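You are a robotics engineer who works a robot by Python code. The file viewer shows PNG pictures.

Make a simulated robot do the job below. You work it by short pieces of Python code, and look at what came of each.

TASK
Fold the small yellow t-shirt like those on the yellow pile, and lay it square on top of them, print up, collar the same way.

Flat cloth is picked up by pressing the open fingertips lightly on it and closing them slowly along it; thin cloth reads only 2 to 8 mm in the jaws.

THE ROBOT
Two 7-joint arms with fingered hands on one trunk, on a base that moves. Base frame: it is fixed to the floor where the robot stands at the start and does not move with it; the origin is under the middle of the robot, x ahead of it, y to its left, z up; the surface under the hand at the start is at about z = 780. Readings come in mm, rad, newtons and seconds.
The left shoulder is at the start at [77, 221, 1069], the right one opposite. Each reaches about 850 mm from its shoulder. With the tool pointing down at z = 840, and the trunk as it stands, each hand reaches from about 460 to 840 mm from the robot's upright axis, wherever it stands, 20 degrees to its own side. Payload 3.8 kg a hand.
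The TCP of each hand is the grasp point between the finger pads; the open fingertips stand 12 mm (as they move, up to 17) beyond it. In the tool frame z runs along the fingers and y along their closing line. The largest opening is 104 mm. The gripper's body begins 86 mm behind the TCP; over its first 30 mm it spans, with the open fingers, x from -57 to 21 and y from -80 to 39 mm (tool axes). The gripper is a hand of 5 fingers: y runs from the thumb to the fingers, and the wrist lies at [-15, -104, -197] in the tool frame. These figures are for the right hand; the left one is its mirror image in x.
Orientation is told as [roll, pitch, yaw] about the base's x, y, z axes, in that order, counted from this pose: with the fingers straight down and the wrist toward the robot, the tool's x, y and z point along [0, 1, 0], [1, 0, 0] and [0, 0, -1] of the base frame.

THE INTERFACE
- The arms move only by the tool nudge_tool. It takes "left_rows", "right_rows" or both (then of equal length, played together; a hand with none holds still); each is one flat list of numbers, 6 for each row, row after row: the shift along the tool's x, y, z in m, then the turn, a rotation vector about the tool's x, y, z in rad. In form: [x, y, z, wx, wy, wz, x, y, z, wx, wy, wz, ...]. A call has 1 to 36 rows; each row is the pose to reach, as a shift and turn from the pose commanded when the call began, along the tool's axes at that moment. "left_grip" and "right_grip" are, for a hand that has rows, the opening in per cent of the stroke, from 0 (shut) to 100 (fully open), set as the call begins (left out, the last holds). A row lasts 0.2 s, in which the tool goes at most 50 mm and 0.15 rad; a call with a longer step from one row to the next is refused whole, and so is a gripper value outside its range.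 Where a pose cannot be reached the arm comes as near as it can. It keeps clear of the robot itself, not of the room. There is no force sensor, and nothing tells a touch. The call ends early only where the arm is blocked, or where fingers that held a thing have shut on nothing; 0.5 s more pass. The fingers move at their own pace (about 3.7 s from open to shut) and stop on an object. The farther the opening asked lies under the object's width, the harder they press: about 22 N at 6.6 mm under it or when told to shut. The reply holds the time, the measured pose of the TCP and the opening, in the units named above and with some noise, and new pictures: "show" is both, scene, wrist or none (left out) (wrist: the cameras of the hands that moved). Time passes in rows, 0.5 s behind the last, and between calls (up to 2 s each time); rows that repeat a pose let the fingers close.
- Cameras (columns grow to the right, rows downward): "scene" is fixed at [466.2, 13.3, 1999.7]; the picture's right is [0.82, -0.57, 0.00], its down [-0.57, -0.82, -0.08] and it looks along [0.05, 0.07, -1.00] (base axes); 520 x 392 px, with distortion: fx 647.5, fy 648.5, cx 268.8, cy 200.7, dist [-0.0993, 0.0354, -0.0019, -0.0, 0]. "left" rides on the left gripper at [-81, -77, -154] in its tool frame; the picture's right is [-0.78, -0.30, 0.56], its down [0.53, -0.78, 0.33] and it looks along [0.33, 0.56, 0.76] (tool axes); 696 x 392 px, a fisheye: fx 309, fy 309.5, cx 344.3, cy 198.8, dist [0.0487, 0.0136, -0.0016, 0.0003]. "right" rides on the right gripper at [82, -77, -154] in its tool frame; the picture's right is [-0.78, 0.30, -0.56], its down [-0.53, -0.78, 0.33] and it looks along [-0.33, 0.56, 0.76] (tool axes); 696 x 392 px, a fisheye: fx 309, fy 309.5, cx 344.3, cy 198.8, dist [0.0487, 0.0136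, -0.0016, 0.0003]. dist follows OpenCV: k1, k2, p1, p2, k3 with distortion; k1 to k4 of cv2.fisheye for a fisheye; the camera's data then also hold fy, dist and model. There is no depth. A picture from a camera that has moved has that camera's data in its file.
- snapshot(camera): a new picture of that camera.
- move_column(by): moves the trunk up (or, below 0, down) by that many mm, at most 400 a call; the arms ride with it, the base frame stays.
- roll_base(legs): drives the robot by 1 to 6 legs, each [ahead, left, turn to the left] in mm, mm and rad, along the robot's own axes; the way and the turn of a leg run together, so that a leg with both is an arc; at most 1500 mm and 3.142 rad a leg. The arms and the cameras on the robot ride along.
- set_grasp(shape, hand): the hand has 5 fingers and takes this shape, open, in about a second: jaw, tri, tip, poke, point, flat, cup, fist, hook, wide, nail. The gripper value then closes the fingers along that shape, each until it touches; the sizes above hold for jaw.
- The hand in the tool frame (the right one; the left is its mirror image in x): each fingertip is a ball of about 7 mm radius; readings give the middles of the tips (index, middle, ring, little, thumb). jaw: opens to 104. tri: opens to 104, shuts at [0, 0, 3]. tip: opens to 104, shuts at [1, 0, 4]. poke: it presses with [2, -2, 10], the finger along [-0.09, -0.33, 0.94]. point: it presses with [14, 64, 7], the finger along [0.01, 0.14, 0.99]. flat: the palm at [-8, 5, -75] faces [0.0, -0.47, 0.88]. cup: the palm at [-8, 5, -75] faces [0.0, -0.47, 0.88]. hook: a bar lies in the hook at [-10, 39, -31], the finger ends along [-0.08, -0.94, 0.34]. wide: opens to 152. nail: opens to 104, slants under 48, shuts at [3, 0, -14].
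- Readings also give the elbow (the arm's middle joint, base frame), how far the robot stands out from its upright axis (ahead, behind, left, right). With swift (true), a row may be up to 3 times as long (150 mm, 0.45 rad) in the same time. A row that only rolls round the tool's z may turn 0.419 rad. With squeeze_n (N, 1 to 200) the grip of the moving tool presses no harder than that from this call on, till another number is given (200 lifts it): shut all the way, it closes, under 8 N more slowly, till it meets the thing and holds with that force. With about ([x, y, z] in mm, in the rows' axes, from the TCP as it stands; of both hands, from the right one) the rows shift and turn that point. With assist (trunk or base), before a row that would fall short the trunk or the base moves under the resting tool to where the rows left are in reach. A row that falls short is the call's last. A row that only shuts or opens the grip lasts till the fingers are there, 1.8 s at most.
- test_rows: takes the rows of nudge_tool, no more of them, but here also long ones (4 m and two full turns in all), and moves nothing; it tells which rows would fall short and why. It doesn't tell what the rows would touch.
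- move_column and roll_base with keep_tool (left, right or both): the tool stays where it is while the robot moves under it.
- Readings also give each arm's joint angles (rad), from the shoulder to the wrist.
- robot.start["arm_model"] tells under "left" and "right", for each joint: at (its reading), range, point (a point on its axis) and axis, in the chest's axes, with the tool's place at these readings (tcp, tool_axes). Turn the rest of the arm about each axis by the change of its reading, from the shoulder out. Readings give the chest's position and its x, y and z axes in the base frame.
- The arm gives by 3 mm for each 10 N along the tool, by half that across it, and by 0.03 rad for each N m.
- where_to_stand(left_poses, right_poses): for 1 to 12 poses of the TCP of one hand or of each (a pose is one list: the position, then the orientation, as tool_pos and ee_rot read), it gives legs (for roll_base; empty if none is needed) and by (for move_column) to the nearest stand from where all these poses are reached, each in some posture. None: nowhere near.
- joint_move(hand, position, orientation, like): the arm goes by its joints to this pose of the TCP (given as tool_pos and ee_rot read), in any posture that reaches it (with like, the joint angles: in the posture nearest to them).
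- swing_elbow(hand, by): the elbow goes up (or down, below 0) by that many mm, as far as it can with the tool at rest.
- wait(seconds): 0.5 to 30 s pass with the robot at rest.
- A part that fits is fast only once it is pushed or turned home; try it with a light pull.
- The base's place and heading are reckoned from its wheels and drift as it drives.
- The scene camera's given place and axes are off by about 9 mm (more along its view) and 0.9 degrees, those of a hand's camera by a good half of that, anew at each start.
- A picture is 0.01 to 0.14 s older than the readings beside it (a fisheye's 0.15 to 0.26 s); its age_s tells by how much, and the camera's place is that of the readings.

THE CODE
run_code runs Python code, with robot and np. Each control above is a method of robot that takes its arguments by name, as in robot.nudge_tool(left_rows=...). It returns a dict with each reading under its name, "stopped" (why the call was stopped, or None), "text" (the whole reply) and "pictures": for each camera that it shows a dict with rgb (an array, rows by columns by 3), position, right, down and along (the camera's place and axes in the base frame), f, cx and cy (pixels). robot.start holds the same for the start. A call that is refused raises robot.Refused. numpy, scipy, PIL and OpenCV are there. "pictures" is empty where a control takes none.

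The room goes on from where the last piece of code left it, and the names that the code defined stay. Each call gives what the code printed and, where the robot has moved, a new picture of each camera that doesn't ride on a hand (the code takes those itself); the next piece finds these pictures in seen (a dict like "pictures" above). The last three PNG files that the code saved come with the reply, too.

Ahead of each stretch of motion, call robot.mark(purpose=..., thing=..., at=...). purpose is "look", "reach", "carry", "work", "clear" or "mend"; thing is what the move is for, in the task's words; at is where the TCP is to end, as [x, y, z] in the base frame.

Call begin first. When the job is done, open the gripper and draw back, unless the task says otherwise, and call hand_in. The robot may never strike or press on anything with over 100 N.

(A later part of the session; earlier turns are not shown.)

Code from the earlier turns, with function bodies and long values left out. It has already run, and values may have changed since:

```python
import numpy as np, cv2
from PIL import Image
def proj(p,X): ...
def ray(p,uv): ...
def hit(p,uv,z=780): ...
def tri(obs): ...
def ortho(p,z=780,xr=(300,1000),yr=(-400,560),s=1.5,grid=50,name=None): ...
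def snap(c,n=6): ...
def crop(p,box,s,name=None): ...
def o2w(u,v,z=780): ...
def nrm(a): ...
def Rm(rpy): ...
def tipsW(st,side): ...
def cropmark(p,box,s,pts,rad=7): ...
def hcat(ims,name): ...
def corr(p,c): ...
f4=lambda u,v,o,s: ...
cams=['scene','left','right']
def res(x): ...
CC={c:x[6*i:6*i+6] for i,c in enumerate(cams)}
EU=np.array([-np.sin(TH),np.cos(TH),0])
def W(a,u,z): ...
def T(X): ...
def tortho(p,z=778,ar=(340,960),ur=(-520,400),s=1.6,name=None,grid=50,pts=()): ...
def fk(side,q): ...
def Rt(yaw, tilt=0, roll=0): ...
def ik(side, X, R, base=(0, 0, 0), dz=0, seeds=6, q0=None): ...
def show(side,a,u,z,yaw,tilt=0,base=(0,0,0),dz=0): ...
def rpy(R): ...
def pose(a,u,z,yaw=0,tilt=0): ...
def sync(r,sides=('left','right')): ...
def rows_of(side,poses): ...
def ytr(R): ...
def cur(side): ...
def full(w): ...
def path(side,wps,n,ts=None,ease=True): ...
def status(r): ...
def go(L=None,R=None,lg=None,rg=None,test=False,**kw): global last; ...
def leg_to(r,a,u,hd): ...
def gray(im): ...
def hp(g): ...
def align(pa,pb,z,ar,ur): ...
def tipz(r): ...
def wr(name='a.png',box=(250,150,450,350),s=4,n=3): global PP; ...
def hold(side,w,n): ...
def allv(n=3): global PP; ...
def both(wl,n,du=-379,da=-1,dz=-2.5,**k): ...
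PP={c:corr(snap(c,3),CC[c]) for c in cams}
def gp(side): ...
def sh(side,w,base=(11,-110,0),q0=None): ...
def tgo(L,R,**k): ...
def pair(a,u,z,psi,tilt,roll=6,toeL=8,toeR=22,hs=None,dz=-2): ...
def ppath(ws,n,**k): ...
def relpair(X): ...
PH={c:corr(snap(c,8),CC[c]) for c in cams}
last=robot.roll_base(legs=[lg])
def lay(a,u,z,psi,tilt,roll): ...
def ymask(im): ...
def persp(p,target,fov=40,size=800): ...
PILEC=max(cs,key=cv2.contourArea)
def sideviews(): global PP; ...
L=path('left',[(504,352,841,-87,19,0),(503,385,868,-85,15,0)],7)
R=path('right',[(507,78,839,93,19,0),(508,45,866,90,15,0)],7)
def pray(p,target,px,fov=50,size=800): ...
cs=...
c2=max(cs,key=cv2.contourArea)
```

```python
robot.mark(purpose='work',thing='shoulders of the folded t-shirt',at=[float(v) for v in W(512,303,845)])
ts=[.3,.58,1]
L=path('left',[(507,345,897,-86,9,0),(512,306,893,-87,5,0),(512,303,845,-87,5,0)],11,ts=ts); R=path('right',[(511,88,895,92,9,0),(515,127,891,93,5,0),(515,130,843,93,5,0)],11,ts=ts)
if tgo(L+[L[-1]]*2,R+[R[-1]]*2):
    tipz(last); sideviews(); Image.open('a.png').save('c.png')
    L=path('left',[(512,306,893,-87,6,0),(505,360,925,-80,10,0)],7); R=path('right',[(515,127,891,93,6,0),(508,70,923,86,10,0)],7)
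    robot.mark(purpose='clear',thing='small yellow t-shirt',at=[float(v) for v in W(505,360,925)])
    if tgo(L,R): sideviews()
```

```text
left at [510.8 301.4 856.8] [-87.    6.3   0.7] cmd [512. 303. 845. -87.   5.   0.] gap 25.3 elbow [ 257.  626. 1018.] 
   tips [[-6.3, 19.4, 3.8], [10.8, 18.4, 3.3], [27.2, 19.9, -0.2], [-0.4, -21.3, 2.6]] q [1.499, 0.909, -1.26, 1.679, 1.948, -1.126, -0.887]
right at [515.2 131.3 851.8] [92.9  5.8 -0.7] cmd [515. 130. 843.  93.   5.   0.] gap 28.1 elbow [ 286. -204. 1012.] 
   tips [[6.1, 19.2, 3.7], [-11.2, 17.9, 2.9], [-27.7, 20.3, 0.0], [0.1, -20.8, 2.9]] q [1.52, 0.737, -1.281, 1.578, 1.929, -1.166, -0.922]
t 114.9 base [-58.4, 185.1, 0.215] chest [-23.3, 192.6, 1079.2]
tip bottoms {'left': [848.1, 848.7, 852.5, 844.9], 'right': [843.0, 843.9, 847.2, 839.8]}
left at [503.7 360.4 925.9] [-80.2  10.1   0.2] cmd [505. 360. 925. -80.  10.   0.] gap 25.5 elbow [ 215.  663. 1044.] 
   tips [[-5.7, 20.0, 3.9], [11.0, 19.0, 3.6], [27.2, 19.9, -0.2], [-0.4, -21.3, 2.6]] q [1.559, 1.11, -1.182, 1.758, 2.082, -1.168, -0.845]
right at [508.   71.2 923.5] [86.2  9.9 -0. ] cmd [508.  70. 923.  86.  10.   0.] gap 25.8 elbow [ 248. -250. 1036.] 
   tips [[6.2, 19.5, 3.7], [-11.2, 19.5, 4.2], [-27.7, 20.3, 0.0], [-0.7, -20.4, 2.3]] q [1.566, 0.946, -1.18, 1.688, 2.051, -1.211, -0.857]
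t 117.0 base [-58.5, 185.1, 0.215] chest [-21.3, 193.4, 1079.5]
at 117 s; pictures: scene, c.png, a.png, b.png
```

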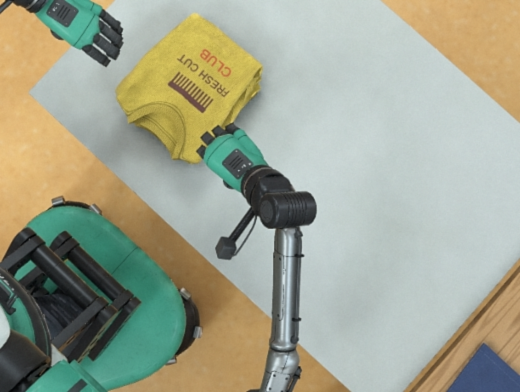

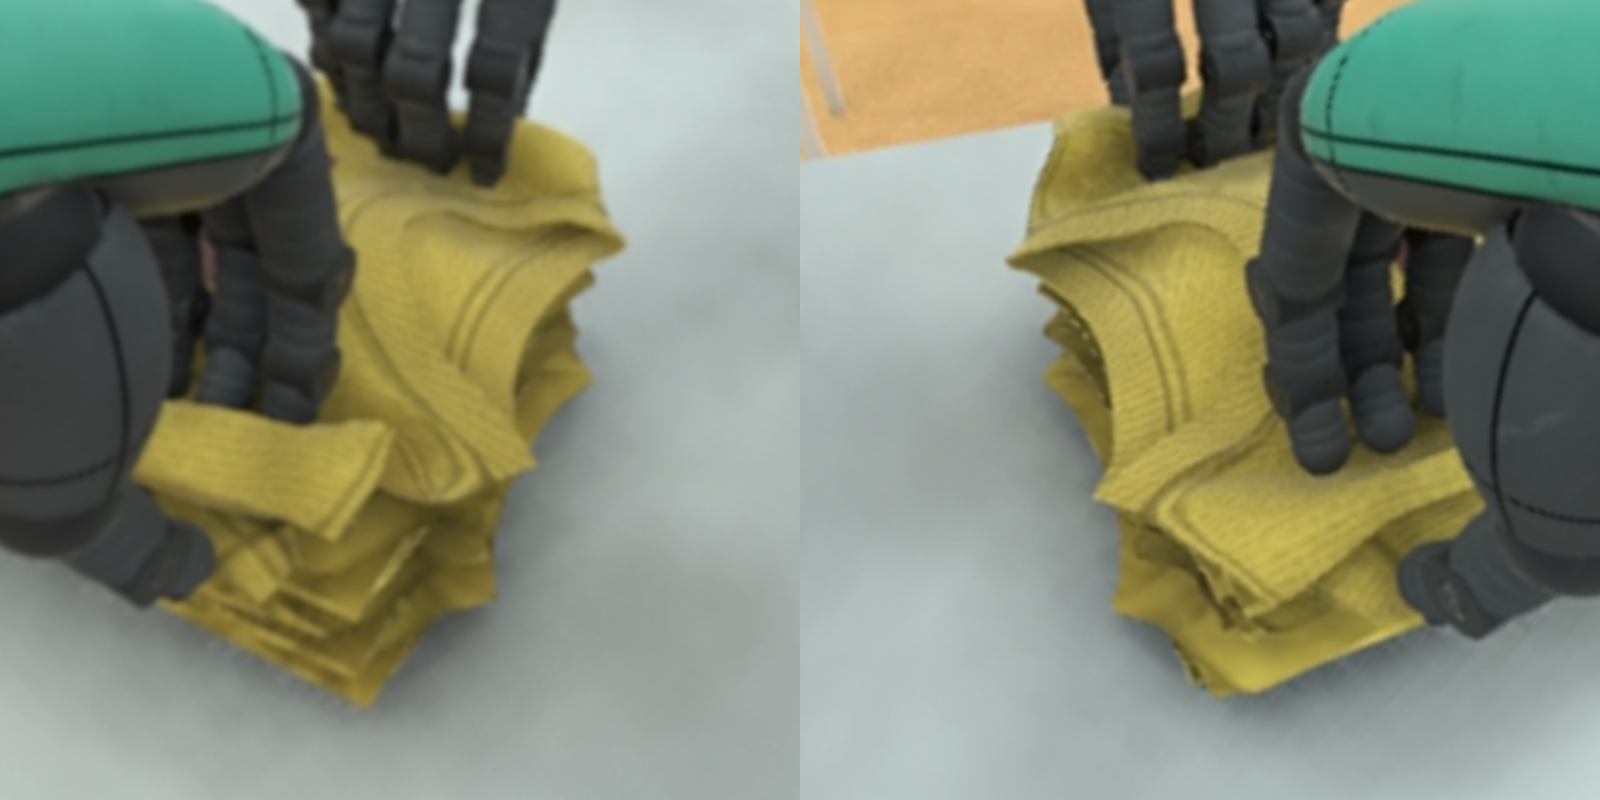

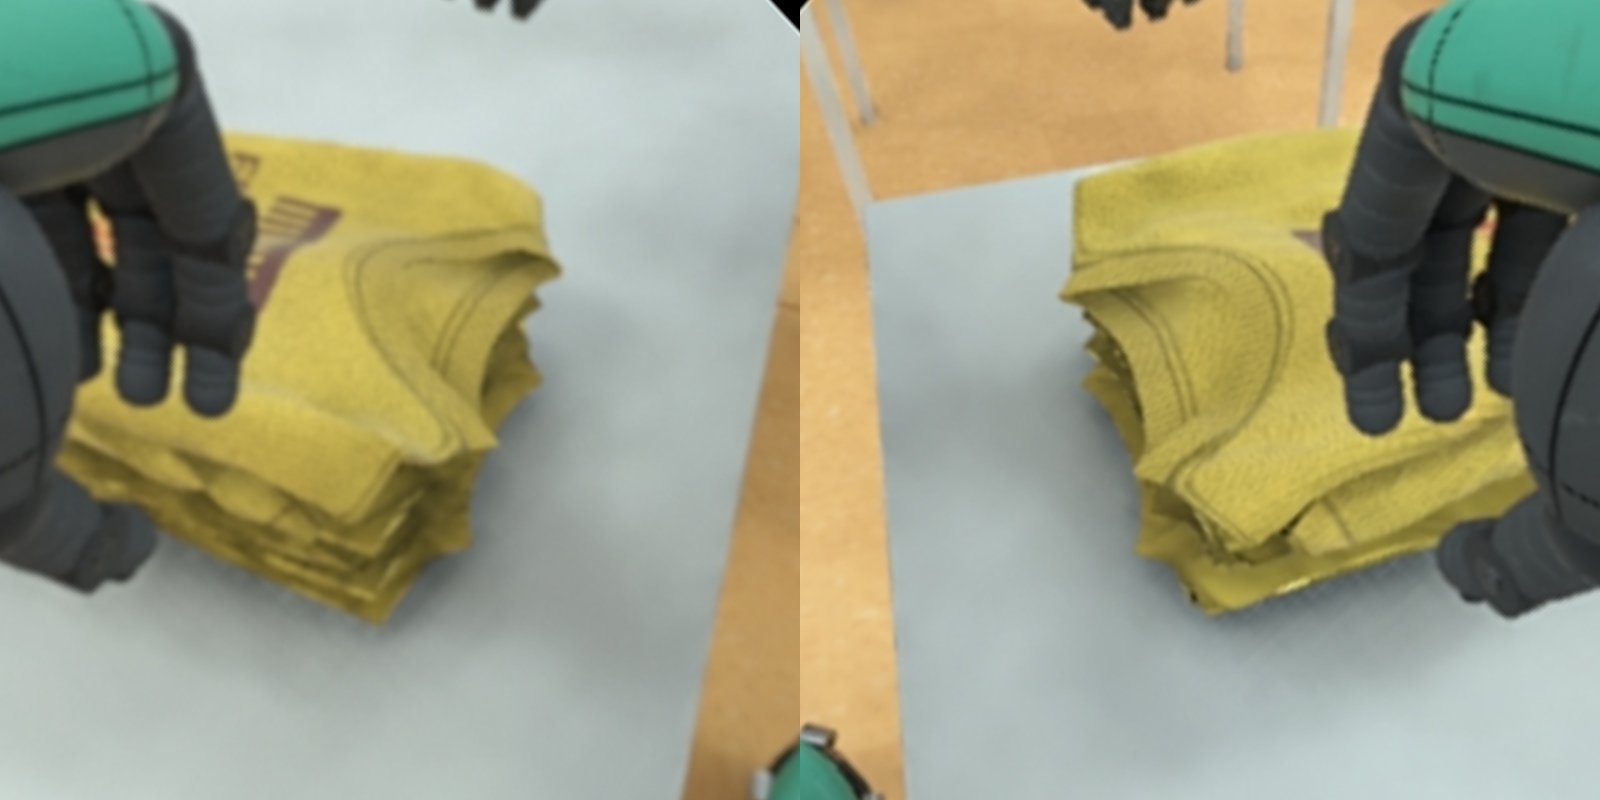

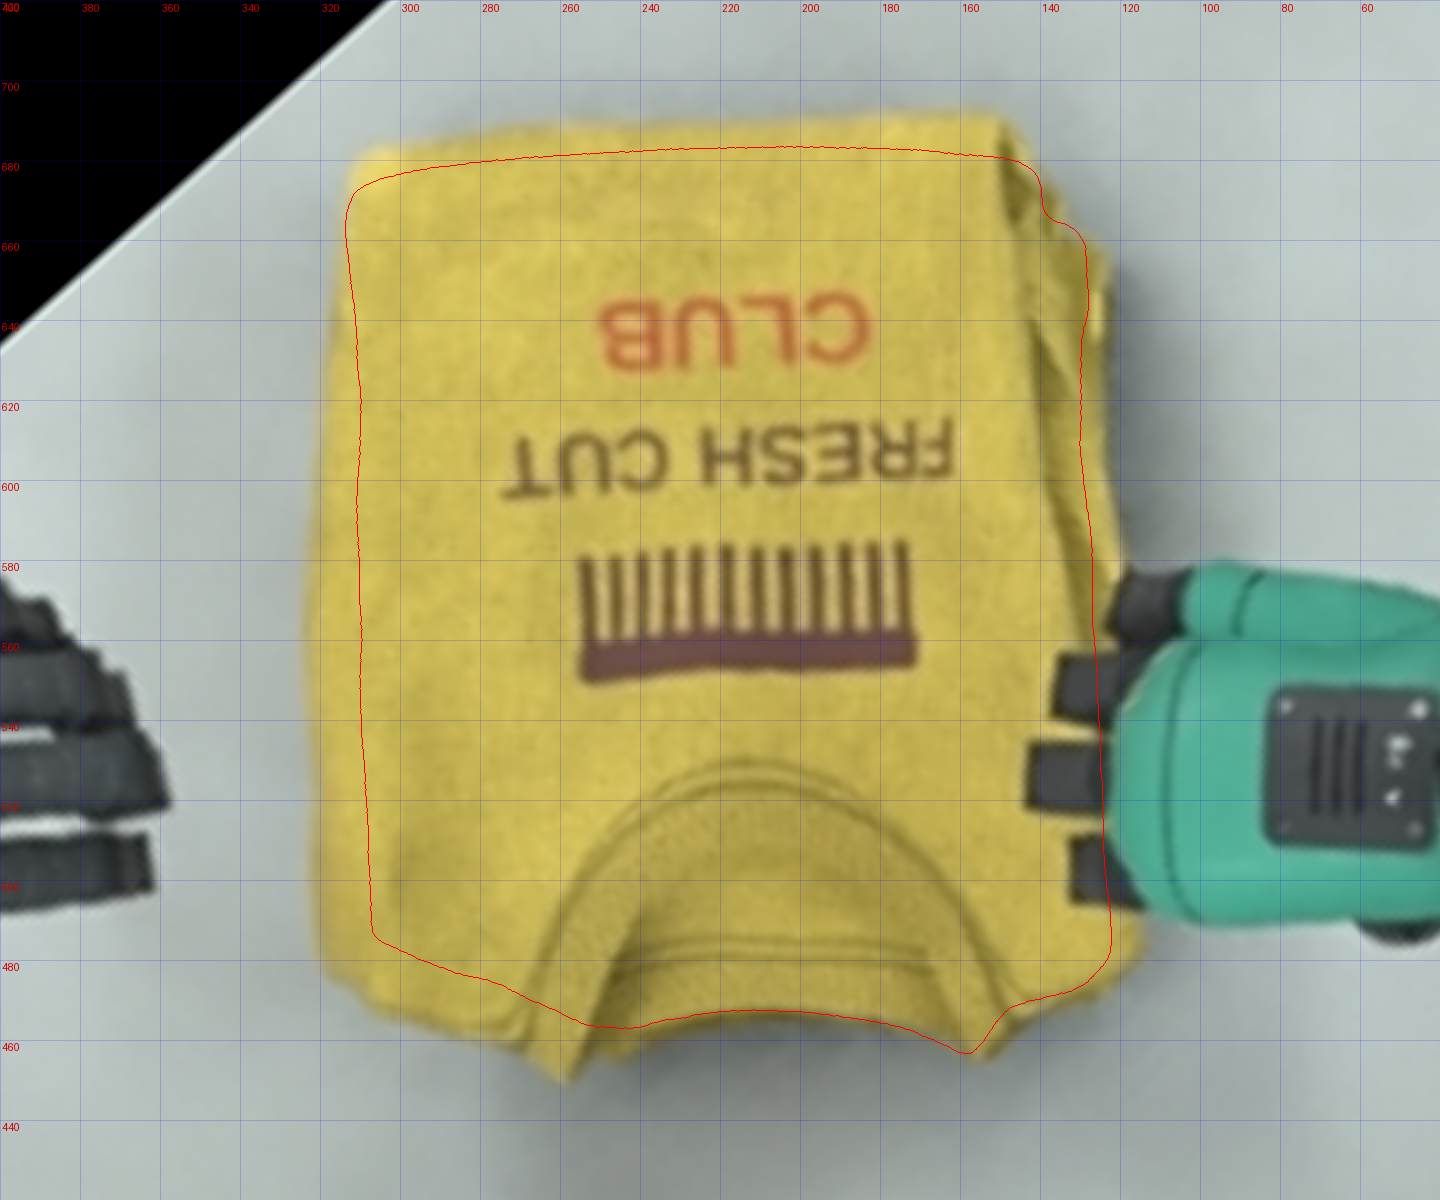

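```python
robot.mark(purpose='clear',thing='small yellow t-shirt',at=[float(v) for v in W(470,430,1010)])
L=path('left',[(470,430,1010,-45,5)],14); R=path('right',[(480,-30,1010,45,5)],14)
r=tgo(L,R,lg=100,rg=100)
try:
    print(last['text'][:1500])
except Exception as e:
    print(e)
sideviews()
```

```text
left at [ 468.9  430.3 1010.7] [-45.    5.4  -0. ] cmd [ 470.  430. 1010.  -45.    5.    0.] gap 96.9 elbow [ 137.  698. 1078.] 
   tips [[-6.1, 57.3, 2.6], [11.6, 58.8, 4.4], [27.8, 58.5, 0.5], [0.4, -58.8, 1.3]] q [1.717, 1.407, -1.086, 2.054, 1.826, -1.192, -0.103]
right at [ 479.2  -29.6 1010.2] [45.   5.1 -0.3] cmd [ 480.  -30. 1010.   45.    5.   -0.] gap 96.9 elbow [ 155. -305. 1076.] 
   tips [[6.3, 58.0, 3.4], [-10.8, 58.7, 3.6], [-27.5, 61.0, 0.3], [0.4, -59.8, 0.8]] q [1.724, 1.323, -1.094, 2.026, 1.775, -1.203, -0.065]
t 120.3 base [-58.5, 185.1, 0.215] chest [-21.4, 193.4, 1079.4]
time_s: 120.3
left_tool_pos: [364.1, 522.0, 1010.7]
left_ee_rot: [0.0, -0.094, -0.567]
left_finger_gap: 96.9
left_shape: jaw
left_fingertips: [[-6.1, 57.3, 2.6], [11.6, 58.8, 4.4], [27.8, 58.5, 0.5], [43.4, 54.7, -17.8], [0.4, -58.8, 1.3]]
left_joint angles: [1.717, 1.407, -1.086, 2.054, 1.826, -1.192, -0.103]
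left_elbow: [-17.9, 711.2, 1077.9]
right_tool_pos: [474.2, 75.3, 1010.2]
right_ee_rot: [-0.005, -0.089, 1.005]
right_finger_gap: 96.9
right_shape: jaw
right_fingertips: [[6.3, 58.0, 3.4], [-10.8, 58.7, 3.6], [-27.5, 61.0, 0.3], [-42.2, 54.7, -18.5], [0.4, -59.8, 0.8]]
right_joint angles: [1.724, 1.323, -1.094, 2.026, 1.775, -1.203, -0.065]
right_elbow: [217.9, -264.0, 1076.1]
left joints allow a turn about the tool's z of: [2.793, -3.142]
right joints allow a turn about the tool's z of: [3.142, -2.793]
trunk travel left (down, up): [-157.0, 300.0]
robot x, y, heading: [-58.5, 185.1, 0.215]
stands out: [570.0, 380.0, 570.0, 570.0]
chest position: [-21.4, 193.4, 1079.4]
chest axes: [[0.9506, 0.2064, -0.232], [-0.2122, 0.9772, 0.0], [0.2267, 0.0492, 0.9727]]
at 121 s; pictures: scene, a.png, b.png
```

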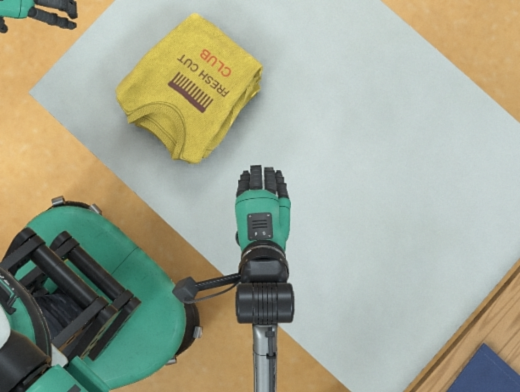

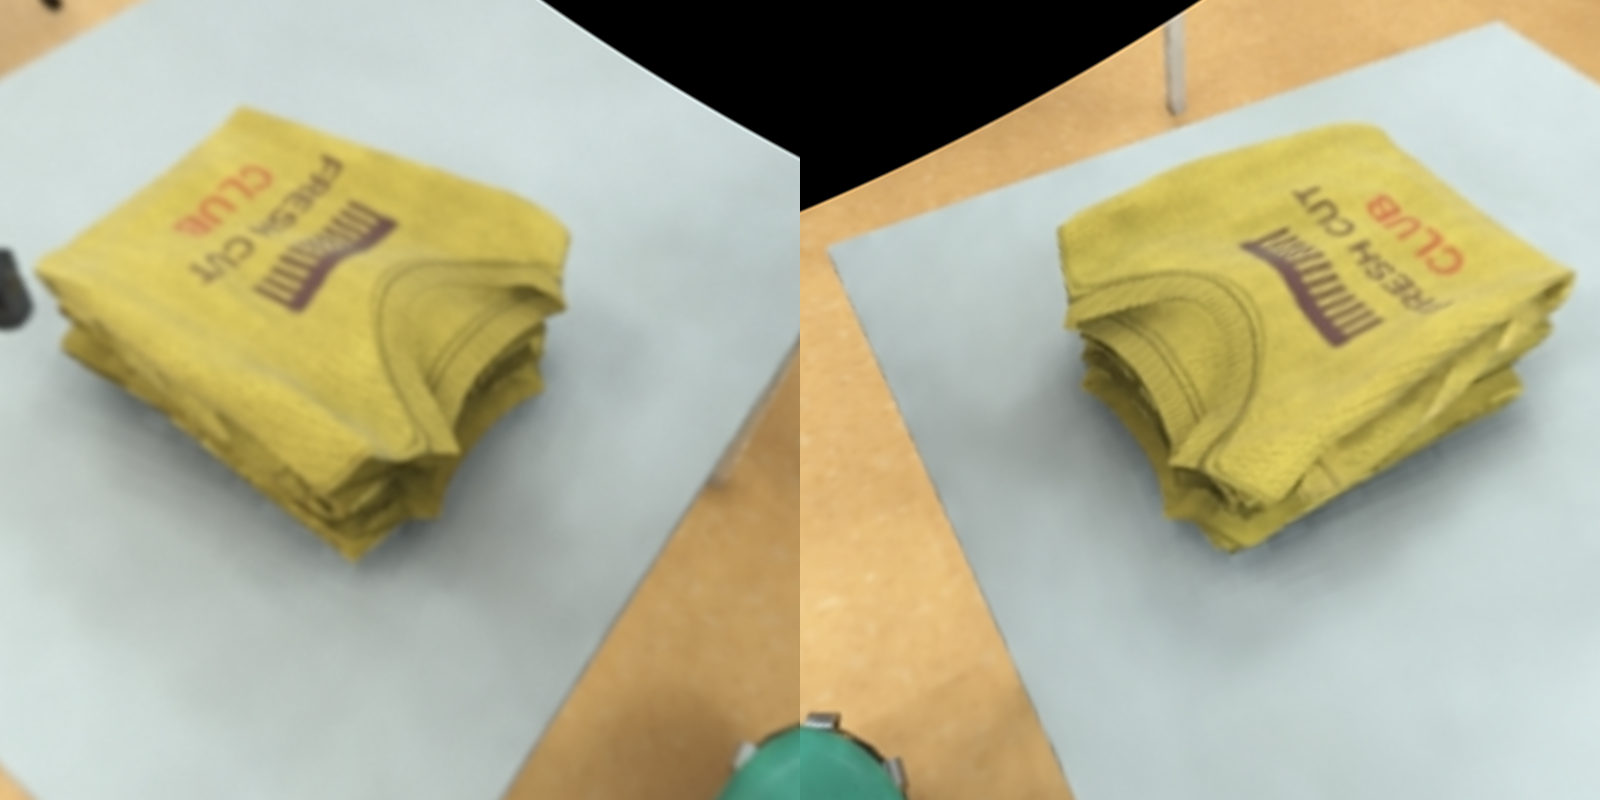

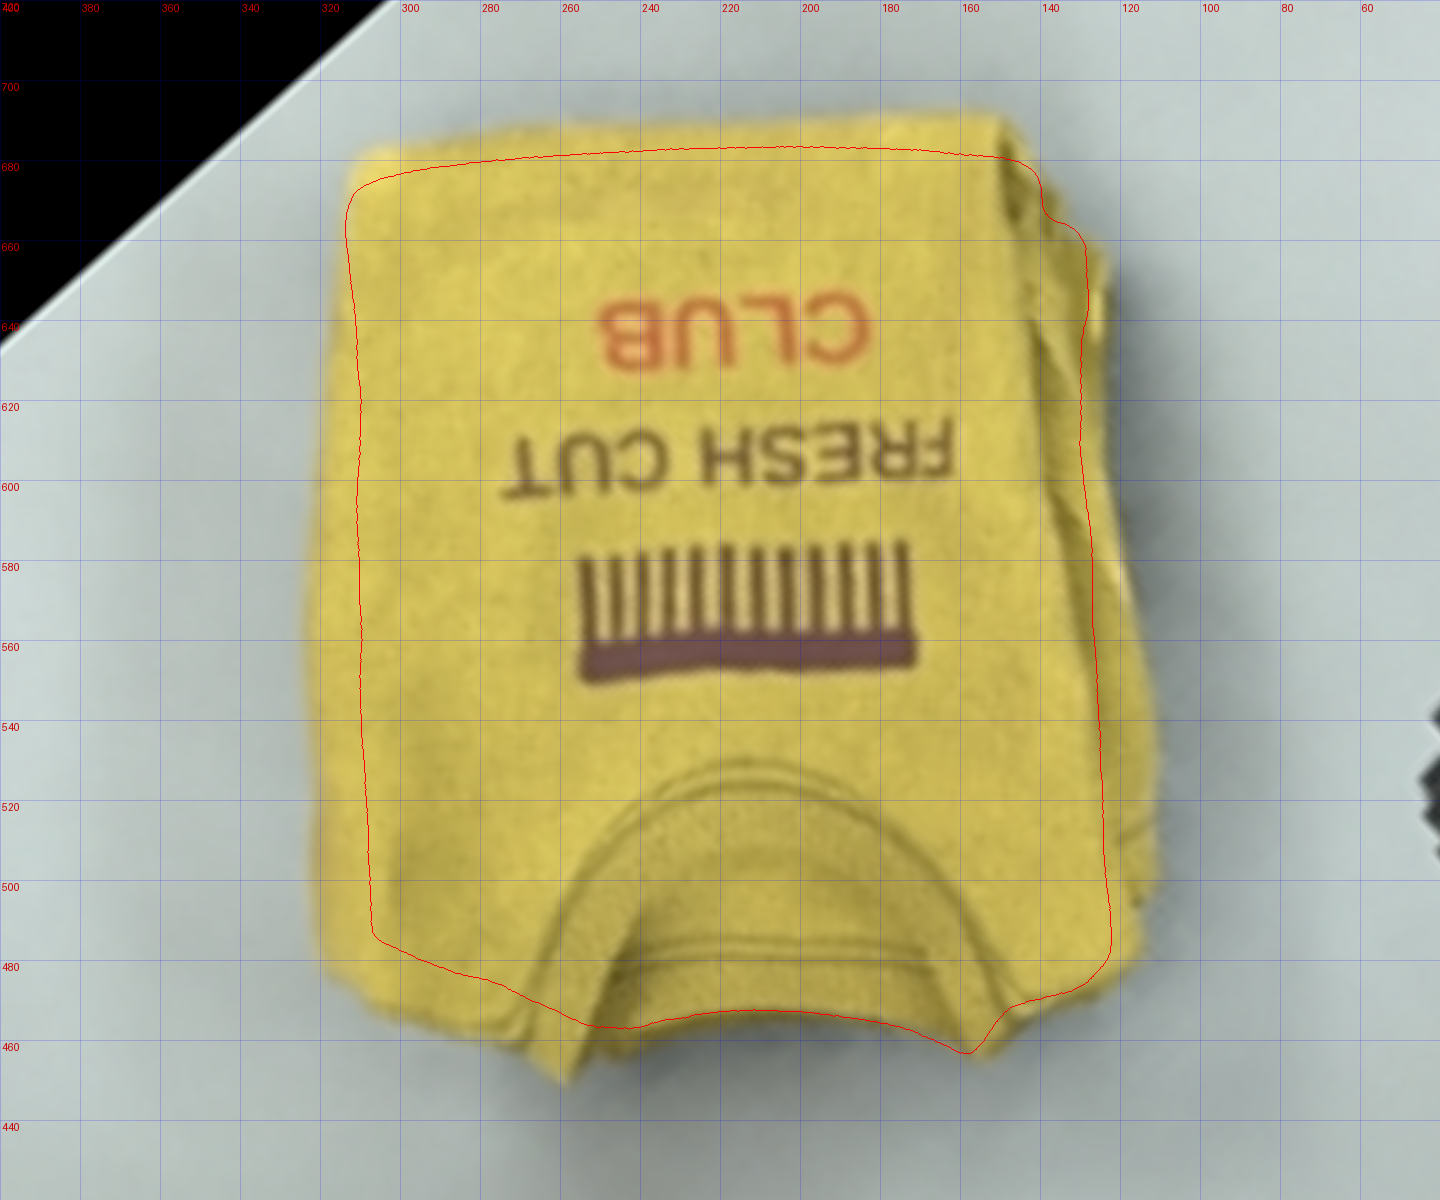

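Request:
hand_in()

```text
Handed in.
```

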